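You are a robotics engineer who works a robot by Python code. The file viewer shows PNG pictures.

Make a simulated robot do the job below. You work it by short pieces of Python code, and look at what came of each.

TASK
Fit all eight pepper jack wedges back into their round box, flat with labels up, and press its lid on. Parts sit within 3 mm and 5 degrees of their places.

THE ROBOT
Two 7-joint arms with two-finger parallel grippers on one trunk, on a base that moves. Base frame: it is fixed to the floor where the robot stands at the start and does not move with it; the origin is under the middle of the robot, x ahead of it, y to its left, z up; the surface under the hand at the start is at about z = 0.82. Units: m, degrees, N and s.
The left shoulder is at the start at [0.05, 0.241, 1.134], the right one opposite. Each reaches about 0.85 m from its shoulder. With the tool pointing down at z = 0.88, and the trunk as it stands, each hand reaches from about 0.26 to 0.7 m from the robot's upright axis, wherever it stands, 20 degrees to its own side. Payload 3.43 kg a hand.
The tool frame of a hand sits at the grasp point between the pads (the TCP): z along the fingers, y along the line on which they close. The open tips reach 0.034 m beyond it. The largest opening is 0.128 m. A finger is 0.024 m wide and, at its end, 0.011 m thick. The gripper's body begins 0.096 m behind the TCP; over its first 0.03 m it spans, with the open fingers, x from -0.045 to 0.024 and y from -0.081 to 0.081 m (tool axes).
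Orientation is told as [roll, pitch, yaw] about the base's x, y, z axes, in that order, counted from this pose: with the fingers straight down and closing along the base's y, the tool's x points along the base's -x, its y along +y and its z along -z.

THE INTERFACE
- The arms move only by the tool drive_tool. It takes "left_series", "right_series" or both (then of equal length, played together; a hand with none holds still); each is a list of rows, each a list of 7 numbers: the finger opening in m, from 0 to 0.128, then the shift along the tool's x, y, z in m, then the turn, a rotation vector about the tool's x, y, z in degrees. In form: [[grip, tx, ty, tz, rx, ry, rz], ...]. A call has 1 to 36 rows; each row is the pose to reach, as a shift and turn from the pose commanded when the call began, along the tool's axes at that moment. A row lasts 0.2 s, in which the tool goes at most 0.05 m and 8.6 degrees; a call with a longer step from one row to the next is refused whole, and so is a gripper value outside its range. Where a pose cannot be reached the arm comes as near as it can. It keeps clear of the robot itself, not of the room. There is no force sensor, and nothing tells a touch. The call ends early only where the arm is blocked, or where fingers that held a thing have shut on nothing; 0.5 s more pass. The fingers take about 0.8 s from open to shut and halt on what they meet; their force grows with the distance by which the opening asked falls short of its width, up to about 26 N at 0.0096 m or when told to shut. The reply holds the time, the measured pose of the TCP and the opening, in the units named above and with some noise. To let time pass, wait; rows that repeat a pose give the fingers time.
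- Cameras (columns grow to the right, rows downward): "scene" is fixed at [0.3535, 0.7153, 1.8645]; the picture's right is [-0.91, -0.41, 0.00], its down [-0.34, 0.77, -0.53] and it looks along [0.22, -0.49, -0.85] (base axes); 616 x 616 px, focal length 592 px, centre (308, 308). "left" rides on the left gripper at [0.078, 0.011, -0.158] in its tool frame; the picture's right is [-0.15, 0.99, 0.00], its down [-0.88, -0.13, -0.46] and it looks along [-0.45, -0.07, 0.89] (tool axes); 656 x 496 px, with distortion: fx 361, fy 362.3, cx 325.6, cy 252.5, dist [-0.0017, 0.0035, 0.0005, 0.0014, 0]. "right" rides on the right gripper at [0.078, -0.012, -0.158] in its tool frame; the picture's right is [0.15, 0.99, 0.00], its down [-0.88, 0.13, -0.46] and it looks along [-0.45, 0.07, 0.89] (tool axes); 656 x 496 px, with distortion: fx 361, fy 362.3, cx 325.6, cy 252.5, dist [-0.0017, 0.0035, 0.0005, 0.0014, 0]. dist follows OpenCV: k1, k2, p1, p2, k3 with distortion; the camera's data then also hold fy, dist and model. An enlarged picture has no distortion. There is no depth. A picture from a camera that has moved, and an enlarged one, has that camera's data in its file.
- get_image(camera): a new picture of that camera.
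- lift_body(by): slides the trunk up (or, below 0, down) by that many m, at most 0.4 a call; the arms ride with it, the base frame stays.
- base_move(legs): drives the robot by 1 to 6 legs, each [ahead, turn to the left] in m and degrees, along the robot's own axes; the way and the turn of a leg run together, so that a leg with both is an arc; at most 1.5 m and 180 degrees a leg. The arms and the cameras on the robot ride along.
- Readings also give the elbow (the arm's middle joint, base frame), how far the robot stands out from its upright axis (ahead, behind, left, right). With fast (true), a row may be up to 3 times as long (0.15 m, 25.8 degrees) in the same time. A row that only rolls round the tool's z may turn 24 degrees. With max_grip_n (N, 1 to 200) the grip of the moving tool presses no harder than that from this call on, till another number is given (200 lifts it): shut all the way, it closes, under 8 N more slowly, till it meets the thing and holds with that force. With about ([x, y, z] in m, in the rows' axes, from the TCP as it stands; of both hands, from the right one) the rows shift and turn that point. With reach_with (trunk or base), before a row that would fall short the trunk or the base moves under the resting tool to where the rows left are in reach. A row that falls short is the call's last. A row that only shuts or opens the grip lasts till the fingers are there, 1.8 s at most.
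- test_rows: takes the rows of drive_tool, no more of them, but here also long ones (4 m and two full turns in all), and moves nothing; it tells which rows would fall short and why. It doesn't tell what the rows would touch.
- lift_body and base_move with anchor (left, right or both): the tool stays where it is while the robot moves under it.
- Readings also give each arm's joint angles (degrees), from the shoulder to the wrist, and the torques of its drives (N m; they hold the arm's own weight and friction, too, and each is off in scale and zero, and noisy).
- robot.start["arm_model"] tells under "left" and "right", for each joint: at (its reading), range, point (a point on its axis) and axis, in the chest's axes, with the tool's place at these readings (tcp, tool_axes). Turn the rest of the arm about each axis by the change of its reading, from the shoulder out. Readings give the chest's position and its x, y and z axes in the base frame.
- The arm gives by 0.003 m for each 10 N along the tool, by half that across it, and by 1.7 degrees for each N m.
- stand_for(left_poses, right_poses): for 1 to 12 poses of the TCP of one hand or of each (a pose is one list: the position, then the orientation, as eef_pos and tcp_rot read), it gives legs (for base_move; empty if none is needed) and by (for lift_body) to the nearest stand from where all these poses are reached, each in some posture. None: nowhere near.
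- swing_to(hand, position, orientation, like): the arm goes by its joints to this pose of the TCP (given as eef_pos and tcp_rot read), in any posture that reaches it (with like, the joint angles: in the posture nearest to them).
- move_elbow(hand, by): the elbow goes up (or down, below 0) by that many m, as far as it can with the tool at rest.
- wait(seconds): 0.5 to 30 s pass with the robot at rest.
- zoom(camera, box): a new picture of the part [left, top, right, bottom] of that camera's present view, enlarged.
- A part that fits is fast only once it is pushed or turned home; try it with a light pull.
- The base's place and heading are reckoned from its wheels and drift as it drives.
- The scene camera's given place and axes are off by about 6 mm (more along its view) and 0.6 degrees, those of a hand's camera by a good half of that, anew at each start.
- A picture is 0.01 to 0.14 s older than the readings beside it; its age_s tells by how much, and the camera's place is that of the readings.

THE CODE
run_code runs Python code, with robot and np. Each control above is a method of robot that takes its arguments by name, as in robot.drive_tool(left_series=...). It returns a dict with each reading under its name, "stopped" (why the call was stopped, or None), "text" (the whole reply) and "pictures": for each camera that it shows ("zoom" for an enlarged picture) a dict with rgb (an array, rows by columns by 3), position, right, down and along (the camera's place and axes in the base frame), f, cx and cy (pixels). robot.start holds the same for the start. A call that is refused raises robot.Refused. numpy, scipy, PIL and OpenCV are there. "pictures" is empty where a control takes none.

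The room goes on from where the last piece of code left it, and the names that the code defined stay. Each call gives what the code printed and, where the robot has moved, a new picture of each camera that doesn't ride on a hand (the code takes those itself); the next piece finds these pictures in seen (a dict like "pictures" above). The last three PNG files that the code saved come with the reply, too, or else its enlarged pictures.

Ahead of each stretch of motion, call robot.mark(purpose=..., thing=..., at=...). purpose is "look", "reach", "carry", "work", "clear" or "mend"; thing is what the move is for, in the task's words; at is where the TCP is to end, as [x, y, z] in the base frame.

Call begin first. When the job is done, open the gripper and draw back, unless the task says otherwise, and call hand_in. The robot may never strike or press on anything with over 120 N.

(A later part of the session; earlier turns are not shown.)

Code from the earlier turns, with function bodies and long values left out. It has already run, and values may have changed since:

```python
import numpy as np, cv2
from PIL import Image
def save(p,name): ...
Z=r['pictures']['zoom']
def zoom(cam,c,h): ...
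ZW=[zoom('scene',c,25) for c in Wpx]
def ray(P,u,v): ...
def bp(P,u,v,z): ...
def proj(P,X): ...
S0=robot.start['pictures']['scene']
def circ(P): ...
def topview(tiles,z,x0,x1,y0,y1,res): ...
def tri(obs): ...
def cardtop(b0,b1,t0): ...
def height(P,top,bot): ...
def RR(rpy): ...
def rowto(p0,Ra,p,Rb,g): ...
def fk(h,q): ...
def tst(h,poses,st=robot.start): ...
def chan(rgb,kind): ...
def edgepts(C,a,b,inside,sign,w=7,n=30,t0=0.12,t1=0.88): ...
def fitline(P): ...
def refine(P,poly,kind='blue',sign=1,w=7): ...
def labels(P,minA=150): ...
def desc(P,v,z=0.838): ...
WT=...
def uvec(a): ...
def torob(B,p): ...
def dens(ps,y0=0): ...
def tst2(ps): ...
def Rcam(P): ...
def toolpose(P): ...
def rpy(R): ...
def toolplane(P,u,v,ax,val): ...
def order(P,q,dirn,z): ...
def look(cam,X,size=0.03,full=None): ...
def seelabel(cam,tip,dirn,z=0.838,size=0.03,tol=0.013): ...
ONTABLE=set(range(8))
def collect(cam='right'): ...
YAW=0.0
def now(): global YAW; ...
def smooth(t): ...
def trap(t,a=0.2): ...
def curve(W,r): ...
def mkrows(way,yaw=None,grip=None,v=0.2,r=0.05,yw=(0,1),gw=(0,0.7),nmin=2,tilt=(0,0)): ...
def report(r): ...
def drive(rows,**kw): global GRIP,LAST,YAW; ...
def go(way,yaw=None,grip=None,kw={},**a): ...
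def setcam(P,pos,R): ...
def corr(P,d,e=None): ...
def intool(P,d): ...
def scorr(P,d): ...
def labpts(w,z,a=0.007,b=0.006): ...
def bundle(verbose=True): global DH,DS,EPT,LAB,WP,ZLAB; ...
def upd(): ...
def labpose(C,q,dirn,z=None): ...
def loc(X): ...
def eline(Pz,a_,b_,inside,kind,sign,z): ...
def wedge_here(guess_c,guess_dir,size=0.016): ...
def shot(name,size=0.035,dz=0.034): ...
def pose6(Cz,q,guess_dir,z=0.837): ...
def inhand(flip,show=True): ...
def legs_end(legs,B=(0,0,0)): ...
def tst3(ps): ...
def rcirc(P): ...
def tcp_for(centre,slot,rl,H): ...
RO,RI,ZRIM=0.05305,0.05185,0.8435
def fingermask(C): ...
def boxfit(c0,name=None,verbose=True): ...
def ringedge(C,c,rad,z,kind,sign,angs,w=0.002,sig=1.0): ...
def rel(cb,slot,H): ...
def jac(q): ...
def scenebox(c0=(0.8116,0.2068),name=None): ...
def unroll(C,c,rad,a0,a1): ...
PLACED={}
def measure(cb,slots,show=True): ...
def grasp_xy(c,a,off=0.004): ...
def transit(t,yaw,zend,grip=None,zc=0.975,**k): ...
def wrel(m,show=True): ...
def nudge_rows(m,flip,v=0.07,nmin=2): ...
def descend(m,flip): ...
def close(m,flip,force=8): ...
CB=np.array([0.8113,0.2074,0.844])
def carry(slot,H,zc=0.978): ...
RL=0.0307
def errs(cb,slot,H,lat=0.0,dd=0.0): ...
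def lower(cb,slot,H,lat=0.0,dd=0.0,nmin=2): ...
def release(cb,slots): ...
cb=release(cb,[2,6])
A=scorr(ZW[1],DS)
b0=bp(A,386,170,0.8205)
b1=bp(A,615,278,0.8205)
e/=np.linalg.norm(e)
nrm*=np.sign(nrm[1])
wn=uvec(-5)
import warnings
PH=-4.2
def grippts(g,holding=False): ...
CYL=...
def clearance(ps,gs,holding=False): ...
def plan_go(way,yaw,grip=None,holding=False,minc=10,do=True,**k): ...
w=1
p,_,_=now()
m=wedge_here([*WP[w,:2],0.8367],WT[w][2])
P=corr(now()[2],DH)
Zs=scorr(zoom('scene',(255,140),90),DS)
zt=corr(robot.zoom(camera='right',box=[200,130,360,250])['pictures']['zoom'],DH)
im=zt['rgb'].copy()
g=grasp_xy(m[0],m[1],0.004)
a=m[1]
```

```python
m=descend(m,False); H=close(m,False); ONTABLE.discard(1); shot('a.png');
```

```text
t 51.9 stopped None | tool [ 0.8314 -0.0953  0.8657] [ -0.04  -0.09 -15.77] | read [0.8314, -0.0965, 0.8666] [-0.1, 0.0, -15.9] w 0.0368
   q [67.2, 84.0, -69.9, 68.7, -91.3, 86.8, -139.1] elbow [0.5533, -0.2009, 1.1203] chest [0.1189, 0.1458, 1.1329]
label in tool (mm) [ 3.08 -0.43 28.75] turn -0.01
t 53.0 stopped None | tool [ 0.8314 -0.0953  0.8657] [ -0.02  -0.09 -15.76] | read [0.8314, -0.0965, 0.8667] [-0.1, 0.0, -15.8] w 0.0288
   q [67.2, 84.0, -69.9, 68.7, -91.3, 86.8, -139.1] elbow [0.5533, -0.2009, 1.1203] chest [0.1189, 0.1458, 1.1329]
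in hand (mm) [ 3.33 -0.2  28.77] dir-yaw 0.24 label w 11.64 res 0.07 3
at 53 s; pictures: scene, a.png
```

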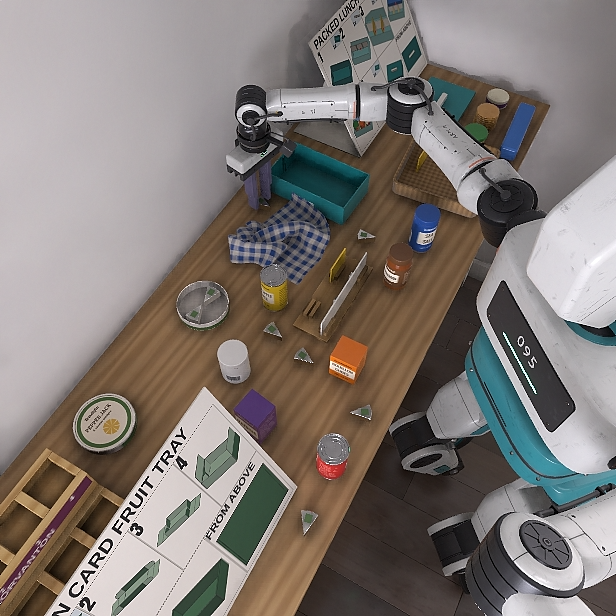

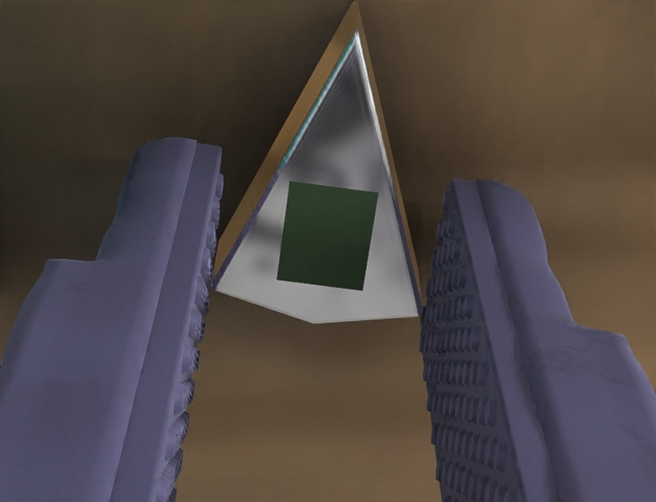

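```python
def carry(slot,H,zc=0.978,via=[],**k):
    t,yw=tcp_for(CB,PH+45*slot,RL,H); p,_,_=now()
    robot.mark(purpose='carry',thing='pepper jack wedge',at=[*map(float,t),0.879])
    k.setdefault('yw',(0.15,0.88))
    plan_go([[p[0],p[1],zc]]+via+[[*t,zc],[*t,0.897]],yw,None,holding=True,**k)
carry(0,H,zc=0.945)
cb,C=boxfit(CB,'b.png'); H=inhand(False); rel(cb,PH,H)
e,d=errs(cb,0,H); assert abs(e[0])<0.005 and abs(e[1])<0.005 and abs(cb[2]-0.844)<0.003
cb=lower(cb,0,H); measure(cb,[2,6]);
```

```text
13 rows {'wall': 16} every row is in reach
t 56.0 stopped None | tool [0.8444 0.2034 0.8969] [-0.08  0.23 -4.27] | read [0.8454, 0.2017, 0.8986] [-0.1, 0.2, -4.4] w 0.0287
   q [81.4, 42.4, -69.8, 49.1, -104.2, 96.7, -130.2] elbow [0.6238, 0.0064, 1.1023] chest [0.1199, 0.1465, 1.135]
box [0.808  0.207  0.8427] n 112 inl 112 med mm 0.029
in hand (mm) [ 3.33 -0.19 28.74] dir-yaw 0.26 label w 11.64 res 0.1 3
label radial 33.19 lateral -1.10 below rim -25.46 | dir err 0.19 | tips radial 36.50 below rim -20.18
t 57.2 stopped None | tool [0.8429 0.2041 0.8772] [-0.14  0.26 -4.37] | read [0.8442, 0.2038, 0.8792] [-0.1, 0.2, -4.4] w 0.0287
   q [79.3, 42.5, -70.0, 49.7, -104.2, 94.7, -129.7] elbow [0.6238, 0.0013, 1.0968] chest [0.12, 0.1465, 1.1349]
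box [0.8088 0.2062 0.8429] n 133 inl 133 med mm 0.038
label radial 30.67 lateral 0.19 below rim -5.60 | dir err 0.09 | tips radial 33.98 below rim -0.32
   tq [14.08, 1.78, 4.6, 1.84, 0.02, 0.01, 0.05]
slot 2 radial 31.09 lateral -0.09 dir 0.29 z-rim -2.64 tilt [-0.1  0.1]
slot 6 radial 30.34 lateral -0.36 dir 0.81 z-rim -2.57 tilt [ 0.5 -0.2]
at 57 s; pictures: scene, b.png, a.png
```

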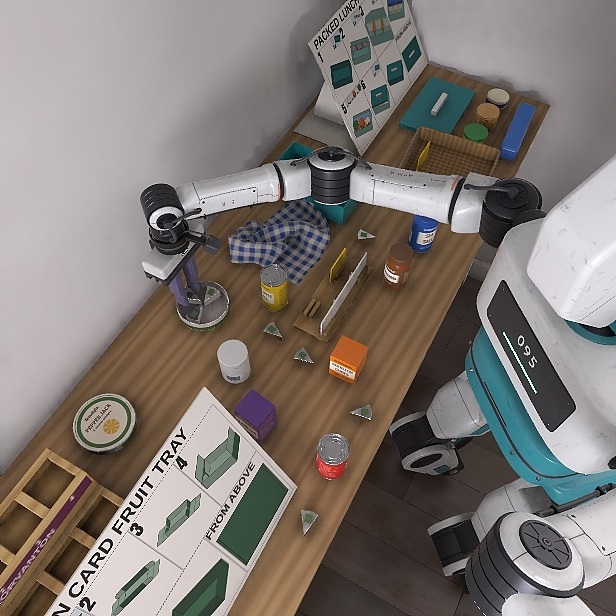

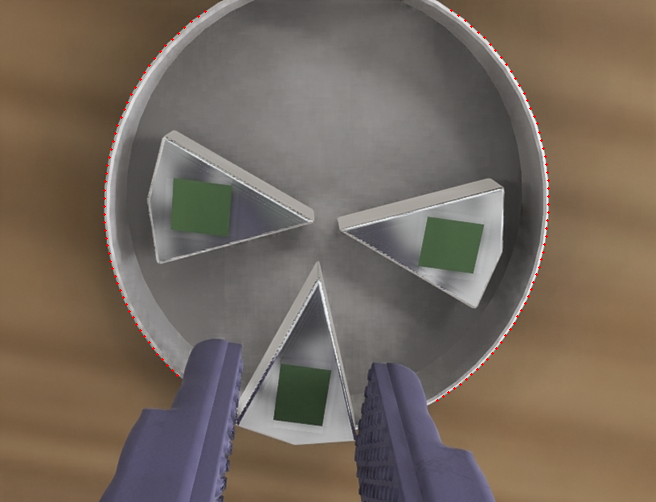

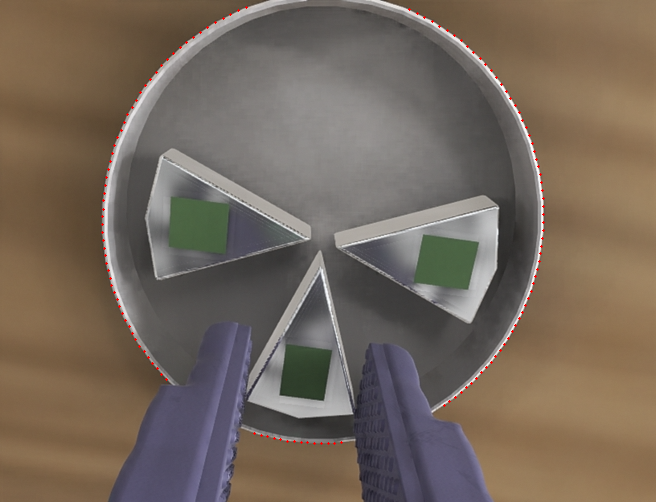

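```python
cb=release(cb,[0,2,6]); assert abs(PLACED[0][1])<0.0012 and abs(PLACED[0][2])<2.5
def reach(w,flip,zc=0.975,zend=0.895,via=[],**k):
    a=WT[w][2]; g=grasp_xy(WP[w],a); p,_,_=now(); yaw=a-(180 if flip else 0); yaw+=360*round((YAW-yaw)/360)
    robot.mark(purpose='reach',thing='pepper jack wedge',at=[*map(float,g),0.866])
    k.setdefault('yw',(0.1,0.85))
    plan_go([[p[0],p[1],zc]]+via+[[*g,zc],[*g,zend]],yaw,0.041,gw=(0.2,0.6),**k)
    m=wedge_here([*WP[w,:2],0.8367],a); print(m); wrel(m); save(now()[2],'b.png'); return m
m=reach(6,True,zc=0.965)
```

```text
t 58.0 stopped None | tool [0.8438 0.2055 0.8791] [-0.07  0.13 -4.78] | read [0.8442, 0.2038, 0.8792] [-0.2, 0.2, -4.9] w 0.0339
   q [79.3, 42.5, -70.0, 49.7, -104.2, 94.7, -129.1] elbow [0.6238, 0.0013, 1.0968] chest [0.12, 0.1464, 1.1349]
box [0.8098 0.2076 0.8448] n 135 inl 135 med mm 0.037
slot 0 radial 30.93 lateral 0.29 dir -0.30 z-rim -3.42 tilt [-0.3 -1.4]
slot 2 radial 31.07 lateral -0.01 dir 0.40 z-rim -2.67 tilt [ 0.  -0.1]
slot 6 radial 30.36 lateral -0.34 dir 0.87 z-rim -2.69 tilt [-0.1 -0.3]
scene box [811.51 207.65] inl 130
18 rows {'wall': 33, 'red': 48, 'yellow': 48, 'white': 31, 'orange': 23} every row is in reach
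t 62.0 stopped None | tool [0.4181 0.2865 0.8942] [ 0.09  0.1  25.91] | read [0.4176, 0.2858, 0.8949] [0.1, 0.2, 25.8] w 0.041
   q [82.8, 31.9, -83.6, 126.7, -93.3, 95.5, -70.8] elbow [0.6145, 0.0613, 1.1039] chest [0.12, 0.1464, 1.1351]
(array([0.4212, 0.2875, 0.8367]), np.float64(-154.3031067554603), array([-0.0263, -0.2188]))
label in tool (mm) [-3.28 -0.48 57.44] turn -0.21
at 62 s; pictures: scene, a.png, b.png
```

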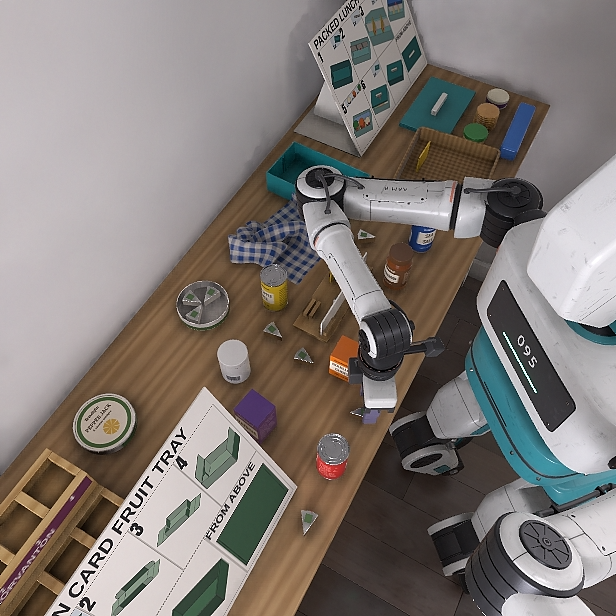

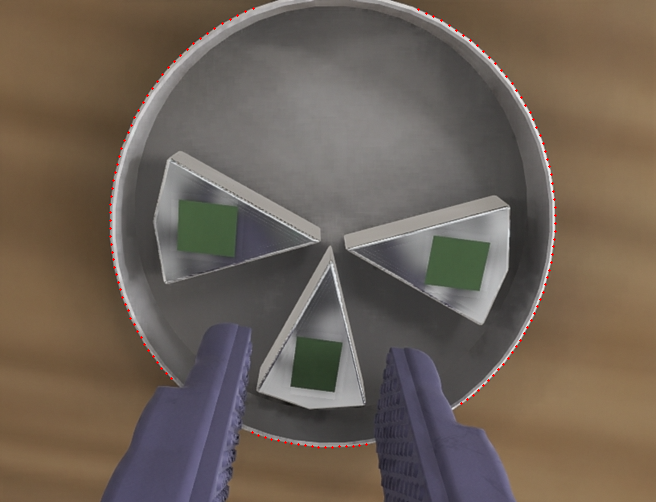

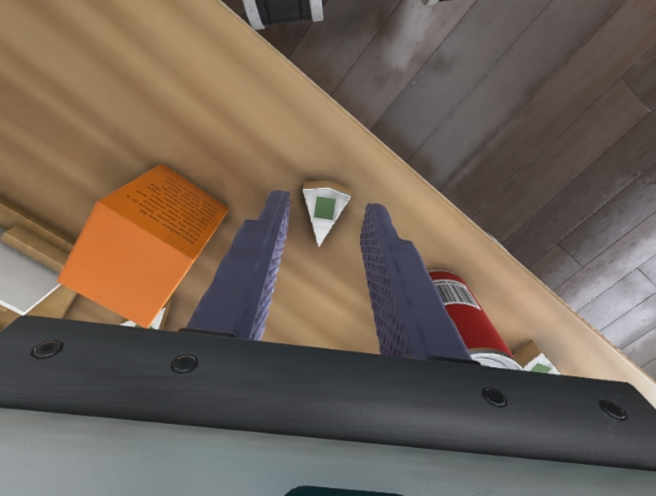

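```python
def fetch(w,m,flip,slot,others,zc=0.98,**k):
    global cb,H
    m=descend(m,flip); H=close(m,flip); ONTABLE.discard(w)
    assert 0.0275<LAST['right_width']<0.030 and abs((H[1]+90)%180-90)<3
    carry(slot,H,zc=zc,**k)
    cb,C=boxfit(CB,'b.png'); H=inhand(flip); rel(cb,PH+45*slot,H)
    e,d=errs(cb,slot,H); assert abs(e[0])<0.005 and abs(e[1])<0.005 and abs(cb[2]-0.844)<0.003
    cb=lower(cb,slot,H); measure(cb,others)
CB=np.array([0.8100,0.2070,0.844])
fetch(6,m,True,4,[0,2,6])
```

```text
t 63.0 stopped None | tool [0.4178 0.285  0.8663] [ 0.2   0.06 25.81] | read [0.4184, 0.2853, 0.8669] [0.1, 0.2, 25.8] w 0.041
   q [79.8, 32.3, -86.5, 126.6, -98.0, 93.3, -71.3] elbow [0.6155, 0.0559, 1.0855] chest [0.12, 0.1465, 1.1351]
label in tool (mm) [-4.06  0.61 29.29] turn -0.2
t 64.5 stopped None | tool [0.4177 0.2849 0.8663] [ 0.21  0.07 25.8 ] | read [0.4184, 0.2853, 0.8669] [0.1, 0.2, 25.8] w 0.0289
   q [79.8, 32.3, -86.5, 126.6, -98.0, 93.3, -71.3] elbow [0.6169, 0.0543, 1.087] chest [0.1199, 0.1464, 1.135]
in hand (mm) [-4.25 -0.03 29.03] dir-yaw 180.57 label w 11.62 res 0.05 3
17 rows {'yellow': 44, 'white': 34, 'orange': 28} every row is in reach
t 68.3 stopped None | tool [0.7742 0.2088 0.8991] [-0.1  -0.23 -4.95] | read [0.7755, 0.208, 0.899] [-0.2, -0.1, -5.0] w 0.0289
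   q [86.2, 52.8, -83.7, 75.6, -93.2, 92.7, -111.7] elbow [0.6221, -0.0486, 1.1216] chest [0.12, 0.1464, 1.1349]
box [0.8096 0.207  0.8444] n 106 inl 100 med mm 0.066
in hand (mm) [-4.31 -0.01 29.16] dir-yaw 180.57 label w 11.63 res 0.06 3
label radial 31.00 lateral 0.87 below rim -25.55 | dir err -0.17 | tips radial 35.29 below rim -20.70
t 69.3 stopped None | tool [0.7745 0.2102 0.8795] [-0.11 -0.17 -4.97] | read [0.7741, 0.2089, 0.88] [-0.2, -0.1, -5.0] w 0.0289
   q [84.2, 52.4, -84.2, 75.1, -93.9, 90.3, -111.8] elbow [0.6204, -0.049, 1.1149] chest [0.12, 0.1464, 1.1349]
box [0.8093 0.2066 0.8451] n 94 inl 90 med mm 0.046
label radial 30.50 lateral -0.94 below rim -5.28 | dir err -0.19 | tips radial 34.80 below rim -0.43
   tq [13.0, 1.76, 6.01, 0.78, 0.01, -0.04, 0.04]
slot 0 radial 31.14 lateral 0.06 dir -0.38 z-rim -3.22 tilt [ 0.1 -0.1]
2 not seen
6 not seen
at 69 s; pictures: scene, b.png, a.png
```

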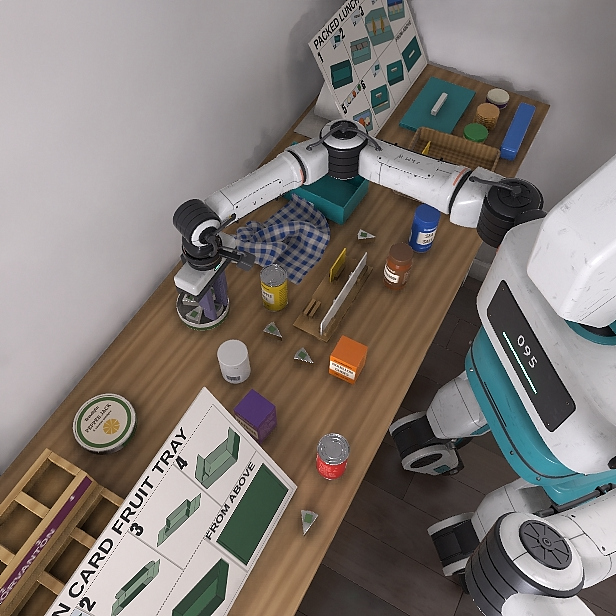

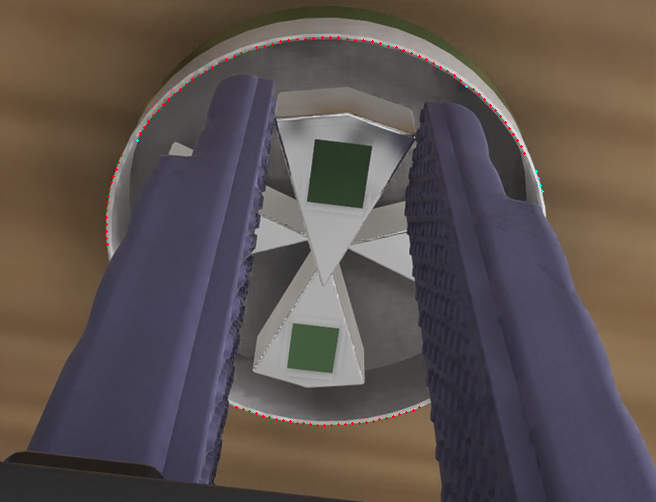

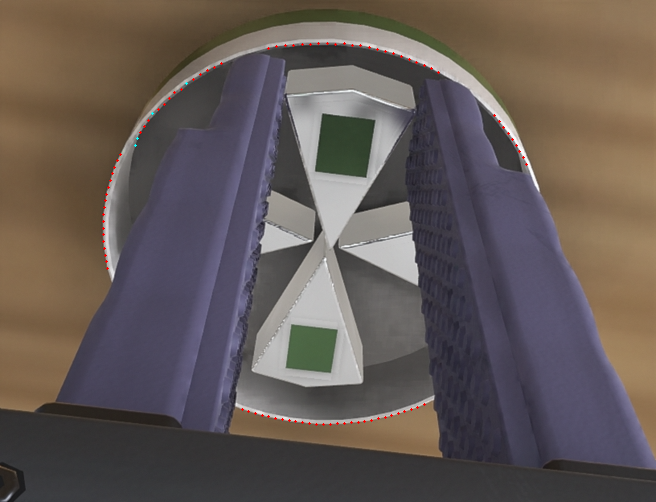

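```python
def trim(cb,slot,H,lat=0.0,dd=0.0,gain=0.9):
    a=PH+45*slot; e,d=errs(cb,slot,H,lat,dd); p,R,_=now()
    dz=0 if -0.0009<e[2]<0.0008 else -e[2]
    t=R.T@np.r_[-gain*(e[0]*uvec(a)+e[1]*uvec(a+90)),dz]
    drive([[0.0,*map(float,t),0,0,float(d) if abs(d)>0.7 else 0.0]])
    cb,C=boxfit(cb,'a.png'); rel(cb,a,H); return cb
cb=trim(cb,4,H)
```

```text
t 69.7 stopped None | tool [0.7757 0.2098 0.8792] [-0.05 -0.16 -4.97] | read [0.7759, 0.2085, 0.8787] [-0.1, -0.1, -5.0] w 0.0289
   q [84.1, 52.5, -84.2, 75.1, -93.9, 90.3, -111.9] elbow [0.6204, -0.049, 1.1149] chest [0.12, 0.1464, 1.1349]
box [0.81   0.2071 0.8447] n 92 inl 89 med mm 0.043
label radial 30.00 lateral -0.08 below rim -5.39 | dir err -0.19 | tips radial 34.30 below rim -0.53
at 70 s; pictures: scene, a.png
```

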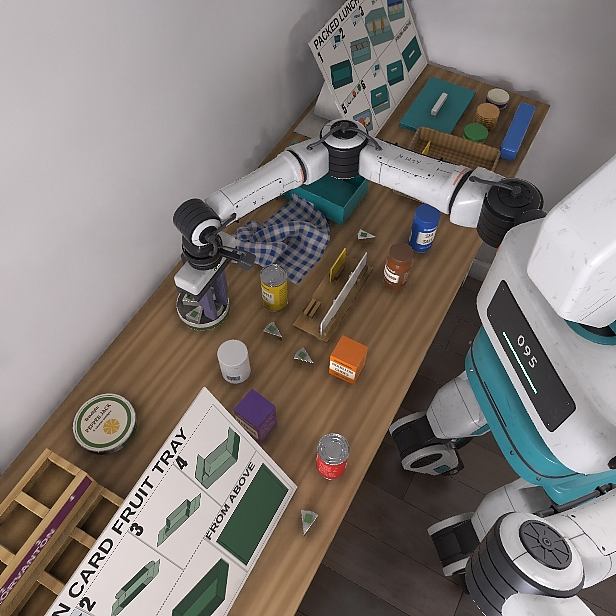

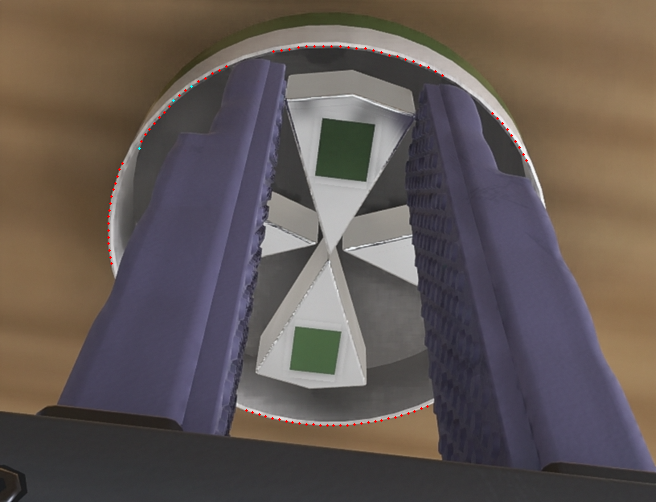

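```python
cb=release(cb,[0,4]); assert abs(PLACED[4][1])<0.0012 and abs(PLACED[4][2])<2.5
m=reach(4,False,zc=0.935)
def scenering(name='c.png',show=True):
    sb,C=scenebox(name=name); out={}
    for s_ in range(8):
        a=PH+45*s_; Pz=scorr(look('scene',[*(sb[:2]+0.031*uvec(a)+[0.004,-0.004]),0.841],0.03),DS)
        for q in labels(Pz):
            Y=np.mean([bp(Pz,*u,ZRIM-0.0028) for u in q],0)
            if np.linalg.norm(Y[:2]-sb[:2]-0.031*uvec(a))<0.009:
                c_,a_,tl,e=labpose(Pz,order(Pz,q,a,0.841),a,z=ZRIM-0.0028); L=c_-sb; out[s_]=(L[:2]@uvec(a),L[:2]@uvec(a+90),a_-a)
                if show: print('scene slot',s_,'radial %.2f lateral %.2f dir %.2f'%(out[s_][0]*1e3,out[s_][1]*1e3,out[s_][2]),'tilt',tl.round(1))
    return out
scenering();
```

```text
t 70.3 stopped None | tool [0.7756 0.2097 0.8791] [-0.05 -0.15 -4.95] | read [0.7758, 0.2085, 0.8786] [-0.1, -0.1, -5.0] w 0.0338
   q [84.1, 52.6, -84.2, 75.2, -93.9, 90.3, -111.9] elbow [0.6204, -0.049, 1.1149] chest [0.1199, 0.1464, 1.1349]
box [0.81   0.207  0.8445] n 85 inl 77 med mm 0.049
slot 0 radial 31.14 lateral 0.06 dir -0.36 z-rim -3.21 tilt [ 0.1 -0.2]
slot 4 radial 29.58 lateral -0.17 dir -0.18 z-rim -4.22 tilt [-0.4 -1.7]
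scene box [811.45 207.67] inl 87
6 rows {'yellow': 12, 'white': 37} every row is in reach
t 72.0 stopped None | tool [0.6592 0.2001 0.8945] [ -0.32  -0.21 -17.09] | read [0.6599, 0.1996, 0.895] [-0.4, -0.3, -17.1] w 0.04
   q [83.4, 61.2, -82.3, 105.2, -92.7, 92.9, -78.4] elbow [0.6107, -0.0943, 1.1206] chest [0.1199, 0.1464, 1.1349]
(array([0.6542, 0.2005, 0.837 ]), np.float64(-17.443728769109498), array([-0.0985, -0.2685]))
label in tool (mm) [ 5.13 -0.76 57.49] turn -0.36
scene box [811.52 207.66] inl 168
scene slot 0 radial 30.67 lateral 0.07 dir -0.30 tilt [-0. -0.]
scene slot 2 radial 30.89 lateral -0.02 dir 0.49 tilt [0.1 0.1]
scene slot 4 radial 30.41 lateral -0.01 dir -0.12 tilt [-0.2 -0.2]
scene slot 6 radial 30.57 lateral -0.30 dir 0.97 tilt [0. 0.]
at 72 s; pictures: scene, a.png, b.png, c.png
```

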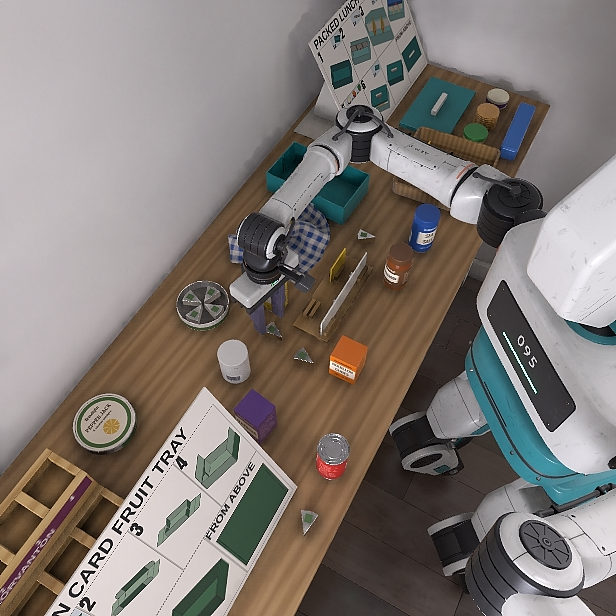

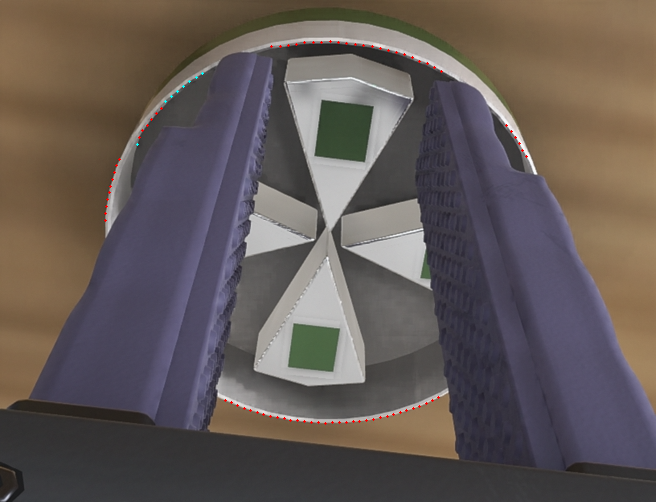

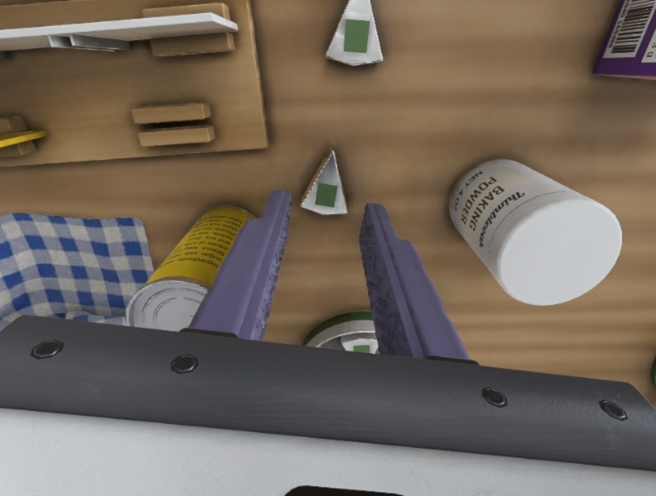

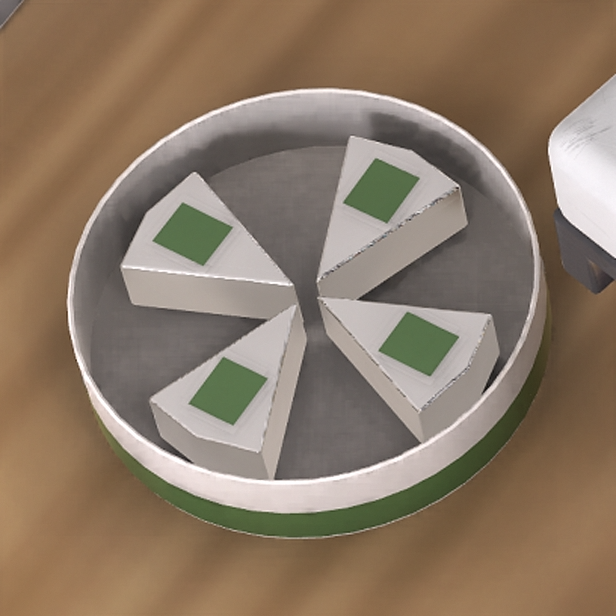

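```python
fetch(4,m,False,7,[0,2,4,6],zc=0.95,yw=(0.4,0.9)); inhand(False);
```

```text
t 72.9 stopped None | tool [0.658  0.1998 0.8659] [ -0.3   -0.19 -17.71] | read [0.659, 0.1992, 0.8648] [-0.2, -0.2, -17.7] w 0.04
   q [81.0, 61.2, -85.0, 105.1, -95.0, 88.7, -77.9] elbow [0.6106, -0.0952, 1.1081] chest [0.1189, 0.1464, 1.1363]
label in tool (mm) [ 4.29  0.49 28.75] turn 0.1
t 74.3 stopped None | tool [0.6596 0.2    0.8668] [  0.    -0.02 -17.53] | read [0.6591, 0.1991, 0.8669] [0.1, 0.0, -17.7] w 0.0292
   q [81.0, 61.5, -84.8, 105.2, -94.8, 88.5, -78.1] elbow [0.6121, -0.098, 1.1108] chest [0.119, 0.1463, 1.1362]
in hand (mm) [ 4.56 -0.12 29.29] dir-yaw -0.2 label w 11.65 res 0.1 3
9 rows {'wall': 15, 'yellow': 15, 'white': 44} every row is in reach
t 76.5 stopped None | tool [0.8335 0.1816 0.8972] [ -0.17  -0.13 -48.88] | read [0.8316, 0.18, 0.8983] [-0.3, -0.1, -49.0] w 0.0288
   q [85.1, 49.5, -80.9, 58.6, -95.6, 93.2, -81.7] elbow [0.6218, -0.0341, 1.1201] chest [0.1189, 0.1463, 1.1362]
box [0.8102 0.2075 0.8432] n 131 inl 121 med mm 0.047
in hand (mm) [ 4.55 -0.14 29.23] dir-yaw -0.21 label w 11.63 res 0.1 3
label radial 30.37 lateral 0.46 below rim -24.84 | dir err 0.11 | tips radial 34.93 below rim -20.08
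t 77.4 stopped None | tool [0.8335 0.1797 0.8771] [ -0.31  -0.17 -48.89] | read [0.8326, 0.1788, 0.8781] [-0.2, -0.2, -49.0] w 0.0288
   q [83.0, 49.8, -81.2, 58.9, -95.8, 90.9, -81.6] elbow [0.6213, -0.0359, 1.1156] chest [0.119, 0.1463, 1.1362]
box [0.8105 0.2069 0.8429] n 133 inl 133 med mm 0.034
label radial 31.17 lateral -0.79 below rim -4.94 | dir err 0.10 | tips radial 35.74 below rim -0.18
   tq [12.97, 1.36, 5.32, 1.23, -0.02, -0.02, 0.0]
0 not seen
slot 2 radial 31.08 lateral -0.10 dir 0.38 z-rim -2.70 tilt [0.  0.2]
slot 4 radial 30.38 lateral -0.23 dir -0.16 z-rim -2.62 tilt [-0.6 -0.9]
6 not seen
in hand (mm) [ 4.55 -0.12 29.23] dir-yaw -0.2 label w 11.63 res 0.07 3
at 77 s; pictures: scene, b.png, a.png
```

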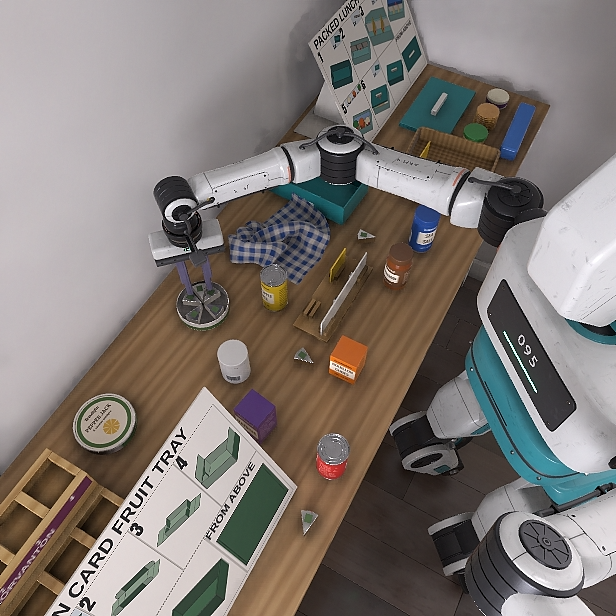

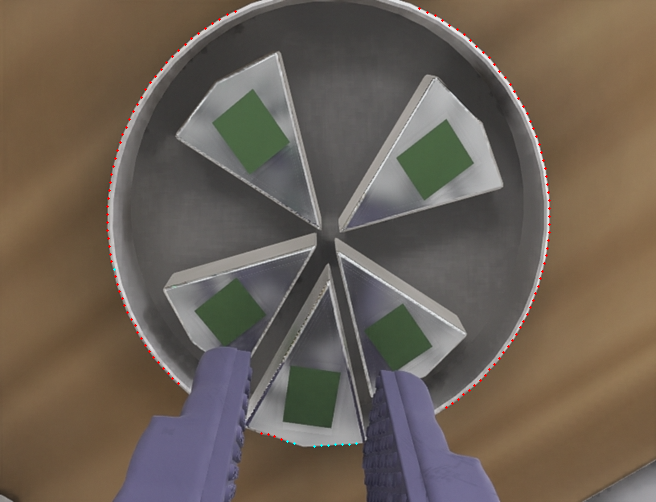

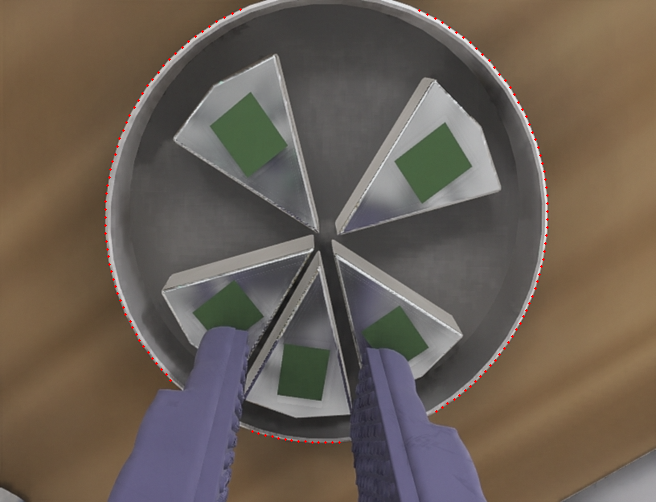

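```python
cb=release(cb,[2,4,7]); assert abs(PLACED[7][1])<0.0015 and abs(PLACED[7][2])<2.5 and PLACED[7][3]<-0.0015
m=reach(7,False,zc=0.97,zend=0.9,via=[[0.48,0.28,0.97]],r=0.09)
scenering();
```

```text
t 78.0 stopped None | tool [0.8334 0.1798 0.8771] [ -0.3   -0.17 -48.88] | read [0.8326, 0.1789, 0.8781] [-0.2, -0.2, -49.0] w 0.0337
   q [83.0, 49.8, -81.2, 58.9, -95.8, 90.9, -81.6] elbow [0.6213, -0.0359, 1.1156] chest [0.1189, 0.1463, 1.1362]
box [0.8107 0.2071 0.8428] n 132 inl 132 med mm 0.03
slot 2 radial 31.15 lateral -0.09 dir 0.60 z-rim -2.65 tilt [0.  0.2]
slot 4 radial 30.31 lateral -0.14 dir -0.01 z-rim -2.60 tilt [-0.3 -0.4]
slot 7 radial 31.62 lateral -0.85 dir 0.16 z-rim -3.75 tilt [-1.9 -1.1]
scene box [811.68 207.73] inl 150
22 rows {'wall': 14, 'red': 33, 'yellow': 34, 'white': 36, 'orange': 41, 'cardL': 29} every row is in reach
t 82.8 stopped None | tool [0.4447 0.5027 0.9009] [  0.01   0.28 -80.6 ] | read [0.4437, 0.5018, 0.9009] [-0.1, 0.4, -80.7] w 0.0396
   q [89.9, -0.5, -88.7, 70.3, -90.7, 90.8, 12.2] elbow [0.5311, 0.2147, 1.1305] chest [0.1184, 0.145, 1.1308]
(array([0.4409, 0.5041, 0.8369]), np.float64(-80.63420424063753), array([-0.1944,  0.0409]))
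label in tool (mm) [ 1.75 -3.52 64.01] turn -0.03
scene box [811.67 207.72] inl 168
scene slot 0 radial 30.71 lateral 0.25 dir -0.02 tilt [0.1 0.2]
scene slot 2 radial 30.99 lateral -0.00 dir 0.70 tilt [0.  0.2]
scene slot 4 radial 30.36 lateral 0.04 dir 0.05 tilt [-0.1 -0.2]
scene slot 6 radial 30.57 lateral -0.22 dir 1.06 tilt [-0.1 -0. ]
scene slot 7 radial 31.28 lateral -1.04 dir 0.22 tilt [ 0.1 -0. ]
at 83 s; pictures: scene, a.png, b.png, c.png
```

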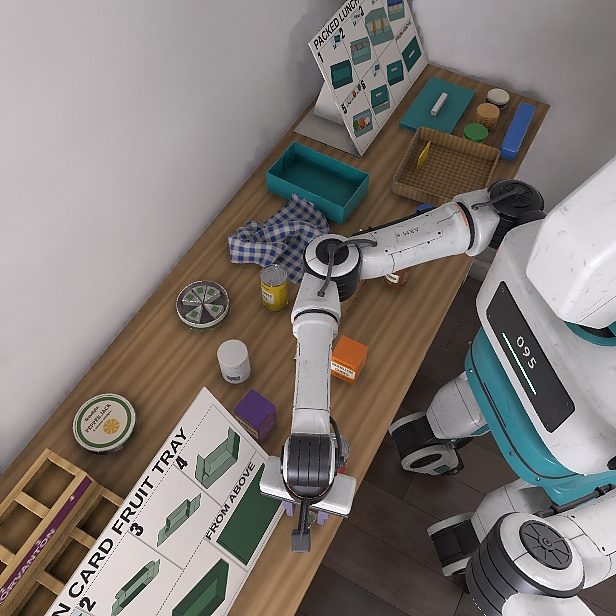

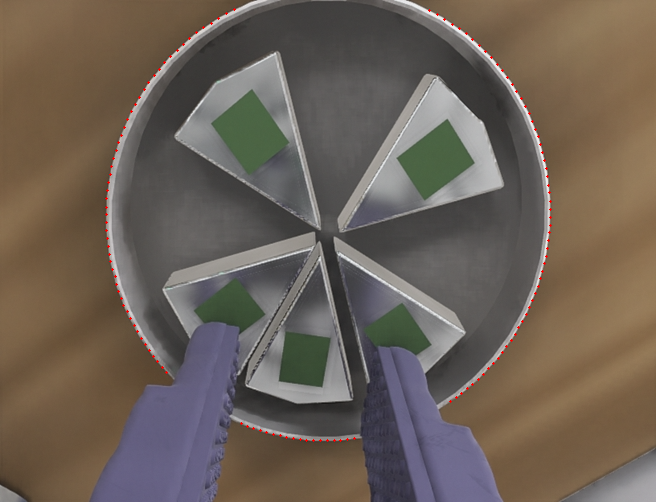

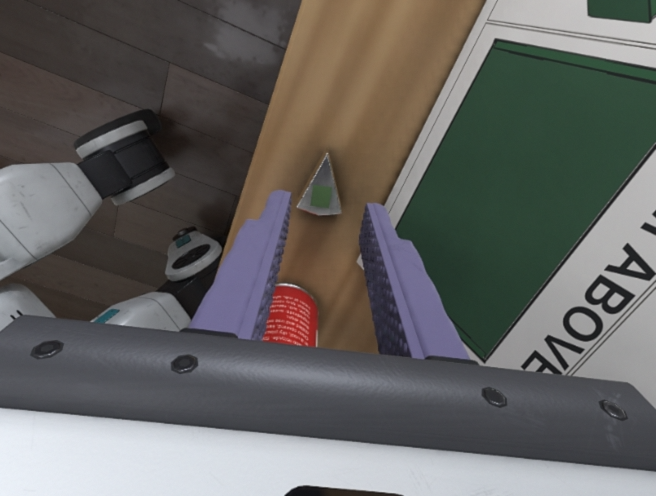

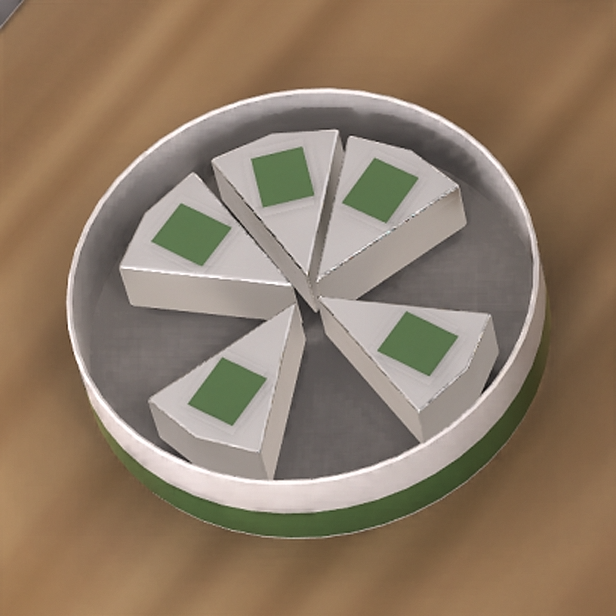

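```python
P=corr(now()[2],DH); ce=bp(P,386,203,0.823); print('card edge',ce,'gap',(ce[:2]-m[0][:2])@uvec(-5)-0.0335); assert (ce[:2]-m[0][:2])@uvec(-5)-0.0335>0.005
CB=np.array([0.8105,0.2070,0.844]); RL=0.0305
fetch(7,m,False,5,[0,2,4,6,7],zc=0.98,via=[[0.48,0.28,0.98]],r=0.07,yw=(0.35,0.88)); inhand(False);
```

```text
card edge [0.4855 0.5086 0.823 ] gap 0.01045327757623938
t 84.1 stopped None | tool [0.4407 0.501  0.8669] [  0.11   0.31 -80.62] | read [0.4406, 0.5009, 0.8672] [0.0, 0.4, -80.7] w 0.0396
   q [86.8, -0.3, -90.9, 71.2, -92.9, 87.8, 12.9] elbow [0.5353, 0.2164, 1.1137] chest [0.1184, 0.145, 1.1308]
label in tool (mm) [ 3.93 -0.37 30.1 ] turn -0.08
t 85.4 stopped None | tool [0.4411 0.501  0.8671] [  0.09   0.36 -81.13] | read [0.4406, 0.5009, 0.8672] [0.2, 0.4, -81.2] w 0.0285
   q [86.8, -0.3, -90.9, 71.2, -92.9, 87.7, 13.4] elbow [0.5353, 0.2164, 1.1137] chest [0.1183, 0.145, 1.1308]
in hand (mm) [ 4.14 -0.34 29.45] dir-yaw 0.58 label w 11.62 res 0.11 3
22 rows {'red': 21, 'yellow': 22, 'white': 34, 'orange': 39, 'cardL': 20} every row is in reach
t 90.2 stopped None | tool [0.7852 0.1851 0.8974] [   0.18    0.09 -139.61] | read [0.7835, 0.1846, 0.8977] [0.2, 0.0, -139.7] w 0.0283
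   q [85.9, 55.7, -83.4, 75.8, -93.2, 92.6, 20.2] elbow [0.6169, -0.0686, 1.1219] chest [0.1188, 0.1457, 1.1335]
box [0.8117 0.2066 0.843 ] n 133 inl 129 med mm 0.045
in hand (mm) [ 4.14 -0.34 29.53] dir-yaw 0.58 label w 11.62 res 0.07 3
label radial 29.93 lateral -1.28 below rim -24.95 | dir err 0.17 | tips radial 34.07 below rim -20.47
t 91.3 stopped None | tool [0.7865 0.182  0.8789] [   0.15    0.08 -139.47] | read [0.7836, 0.1836, 0.879] [0.1, 0.1, -139.7] w 0.0283
   q [85.2, 56.1, -86.1, 76.0, -92.7, 89.3, 20.1] elbow [0.6177, -0.0676, 1.1185] chest [0.1187, 0.1457, 1.1339]
box [0.8133 0.205  0.8438] n 132 inl 132 med mm 0.058
label radial 31.20 lateral -0.29 below rim -5.57 | dir err 0.31 | tips radial 35.34 below rim -1.09
   tq [11.85, 1.11, 6.49, 0.67, -0.08, -0.06, 0.0]
slot 0 radial 30.80 lateral 0.30 dir -0.07 z-rim -2.70 tilt [0.1 0.1]
slot 2 radial 31.06 lateral -0.11 dir 0.61 z-rim -2.69 tilt [-0.3  0.5]
4 not seen
6 not seen
slot 7 radial 31.26 lateral -0.93 dir 0.17 z-rim -2.58 tilt [0.  0.2]
in hand (mm) [ 4.16 -0.34 29.51] dir-yaw 0.58 label w 11.62 res 0.08 3
at 91 s; pictures: scene, b.png, a.png
```

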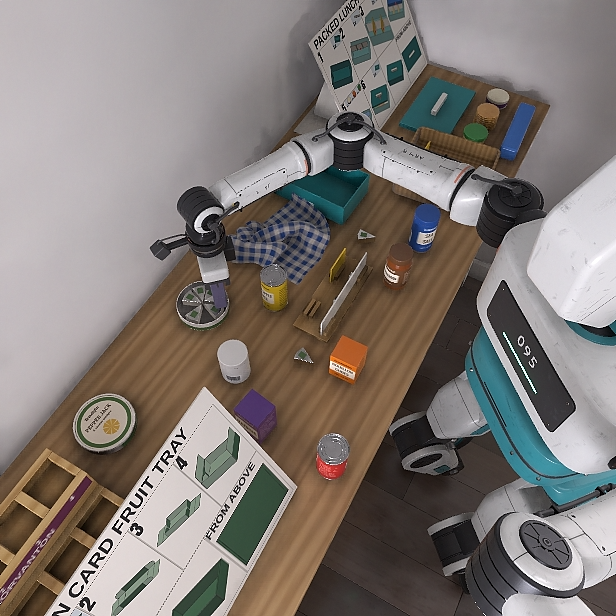

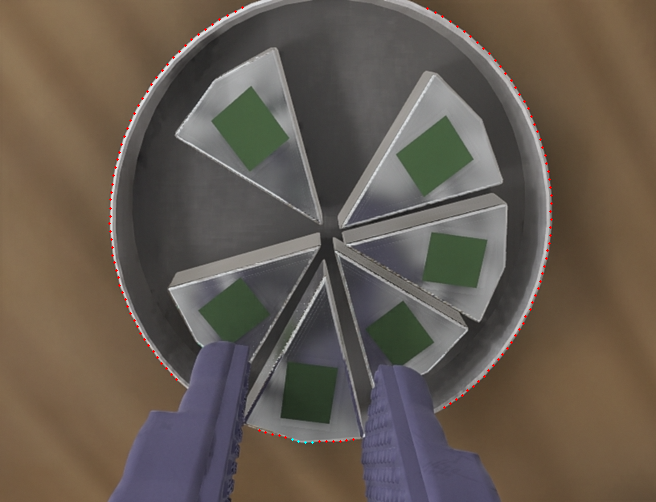

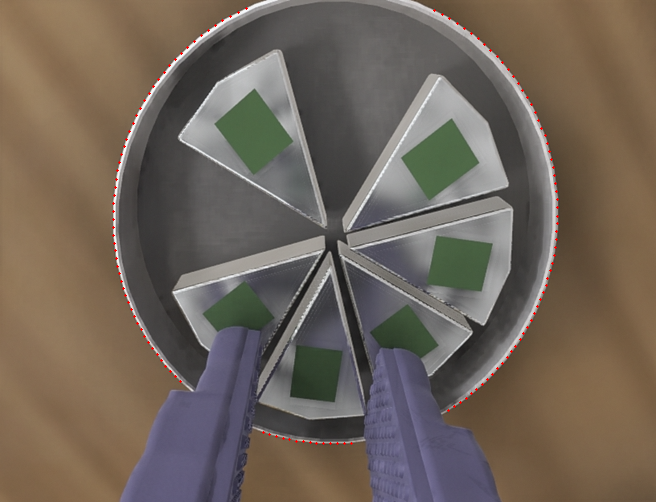

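```python
cb=release(cb,[0,2,5,7]); assert abs(PLACED[5][1])<0.0015 and abs(PLACED[5][2])<2.5 and PLACED[5][3]<-0.0015
p,_,_=now(); g=grasp_xy(WP[5],WT[5][2])
m=reach(5,True,zc=0.955,zend=0.897,yw=(0.2,0.92))
scenering();
```

```text
t 92.1 stopped None | tool [0.7866 0.182  0.8789] [   0.14    0.09 -139.48] | read [0.7837, 0.1836, 0.8789] [0.1, 0.1, -139.7] w 0.0335
   q [85.2, 56.1, -86.0, 76.0, -92.7, 89.3, 20.1] elbow [0.6177, -0.0676, 1.1185] chest [0.1187, 0.1457, 1.1339]
box [0.8133 0.2051 0.844 ] n 133 inl 133 med mm 0.048
slot 0 radial 30.78 lateral 0.28 dir -0.07 z-rim -2.71 tilt [0.1 0.1]
slot 2 radial 31.05 lateral -0.07 dir 0.60 z-rim -2.71 tilt [-0.4  0.1]
slot 5 radial 31.64 lateral -0.07 dir 0.26 z-rim -3.32 tilt [-0.7  1.1]
slot 7 radial 31.26 lateral -0.97 dir 0.17 z-rim -2.63 tilt [-0.   0.1]
scene box [811.62 207.74] inl 128
11 rows {'yellow': 20, 'white': 35, 'orange': 38} every row is in reach
t 94.8 stopped None | tool [0.5788 0.2297 0.8967] [  0.35  -0.33 167.07] | read [0.577, 0.2304, 0.8973] [0.3, -0.2, 167.0] w 0.0392
   q [86.8, 55.7, -86.2, 116.6, -90.8, 92.1, 114.6] elbow [0.618, -0.0665, 1.1265] chest [0.1188, 0.1457, 1.1333]
(array([0.577 , 0.2273, 0.8365]), np.float64(-12.63775149841285), array([0.0592, 0.2109]))
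label in tool (mm) [-0.84  2.34 60.26] turn 0.3
scene box [811.67 207.74] inl 168
scene slot 0 radial 30.71 lateral 0.23 dir -0.01 tilt [0.1 0.1]
scene slot 2 radial 30.97 lateral -0.01 dir 0.68 tilt [0.  0.2]
scene slot 4 radial 30.36 lateral 0.06 dir 0.09 tilt [-0.1 -0.1]
scene slot 5 radial 31.51 lateral -0.07 dir 0.34 tilt [-0.1  0. ]
scene slot 6 radial 30.59 lateral -0.22 dir 1.03 tilt [-0.1  0. ]
scene slot 7 radial 31.29 lateral -1.05 dir 0.18 tilt [ 0.2 -0.1]
at 95 s; pictures: scene, a.png, b.png, c.png
```

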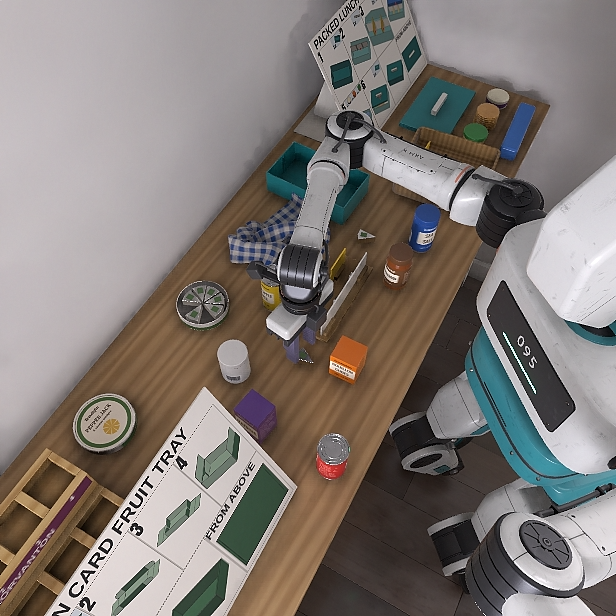

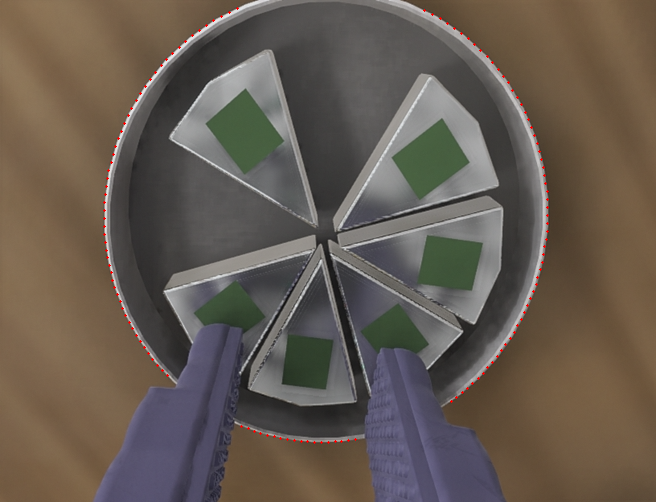

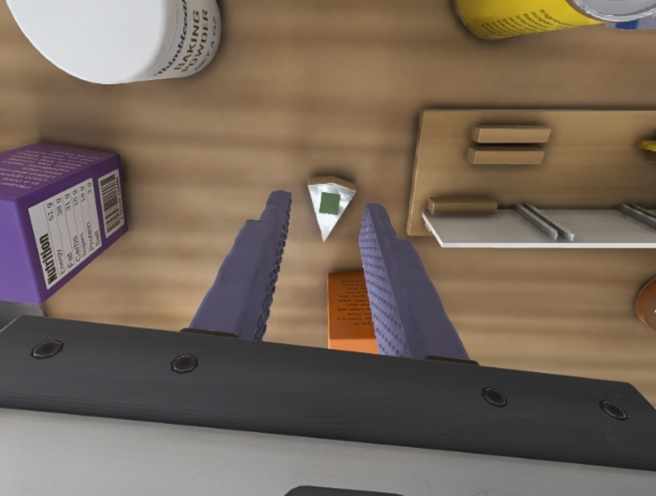

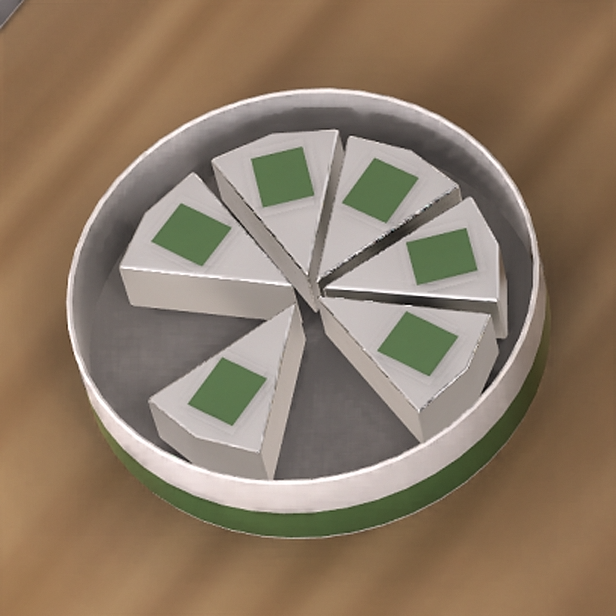

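```python
CB=np.array([0.8115,0.2065,0.844]); RL=0.0303
fetch(5,m,True,1,[0,2,4,5,6,7],zc=0.96,yw=(0.1,0.72),minc=6); inhand(True);
```

```text
t 95.9 stopped None | tool [0.581  0.226  0.8664] [  0.45  -0.29 167.55] | read [0.5805, 0.2282, 0.8665] [0.4, -0.3, 167.5] w 0.0392
   q [83.3, 56.1, -87.9, 116.1, -94.5, 88.8, 113.2] elbow [0.6186, -0.0681, 1.114] chest [0.1187, 0.1457, 1.1333]
label in tool (mm) [-4.15  0.64 29.93] turn -0.26
t 97.4 stopped None | tool [0.5805 0.2275 0.867 ] [  0.37  -0.24 167.54] | read [0.58, 0.2287, 0.8682] [0.3, -0.3, 167.5] w 0.0289
   q [83.4, 56.2, -87.7, 116.2, -94.4, 88.9, 113.2] elbow [0.6186, -0.0681, 1.114] chest [0.1188, 0.1458, 1.1333]
in hand (mm) [-4.38 -0.05 30.34] dir-yaw 180.73 label w 11.64 res 0.23 3
13 rows {'wall': 11, 'yellow': 46, 'white': 26, 'orange': 22} every row is in reach
t 100.5 stopped None | tool [0.838  0.2288 0.8968] [   0.06    0.22 -140.09] | read [0.8356, 0.2301, 0.8976] [0.0, 0.3, -140.2] w 0.0288
   q [87.5, 40.6, -84.3, 49.1, -94.1, 91.7, 9.2] elbow [0.6253, 0.0183, 1.1262] chest [0.119, 0.1453, 1.1339]
box [0.8121 0.2055 0.8432] n 108 inl 90 med mm 0.057
in hand (mm) [-4.34 -0.04 30.43] dir-yaw 180.69 label w 11.65 res 0.21 3
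label radial 30.61 lateral 0.82 below rim -23.14 | dir err -0.20 | tips radial 34.96 below rim -19.59
t 101.4 stopped None | tool [0.8385 0.2275 0.878 ] [   0.13    0.08 -140.13] | read [0.836, 0.2276, 0.8781] [0.0, 0.3, -140.2] w 0.0288
   q [85.6, 40.7, -84.4, 49.0, -94.3, 89.7, 9.1] elbow [0.6237, 0.0153, 1.1187] chest [0.1191, 0.1454, 1.1339]
box [0.8125 0.2054 0.8442] n 92 inl 85 med mm 0.08
label radial 29.79 lateral -0.27 below rim -3.37 | dir err -0.25 | tips radial 34.13 below rim 0.19
   tq [14.48, 1.48, 5.0, 1.13, 0.05, 0.0, -0.01]
0 not seen
2 not seen
4 not seen
slot 5 radial 31.80 lateral -0.25 dir 0.23 z-rim -3.04 tilt [-0.2  0. ]
6 not seen
7 not seen
in hand (mm) [-4.35 -0.06 30.46] dir-yaw 180.69 label w 11.65 res 0.24 3
at 101 s; pictures: scene, b.png, a.png
```

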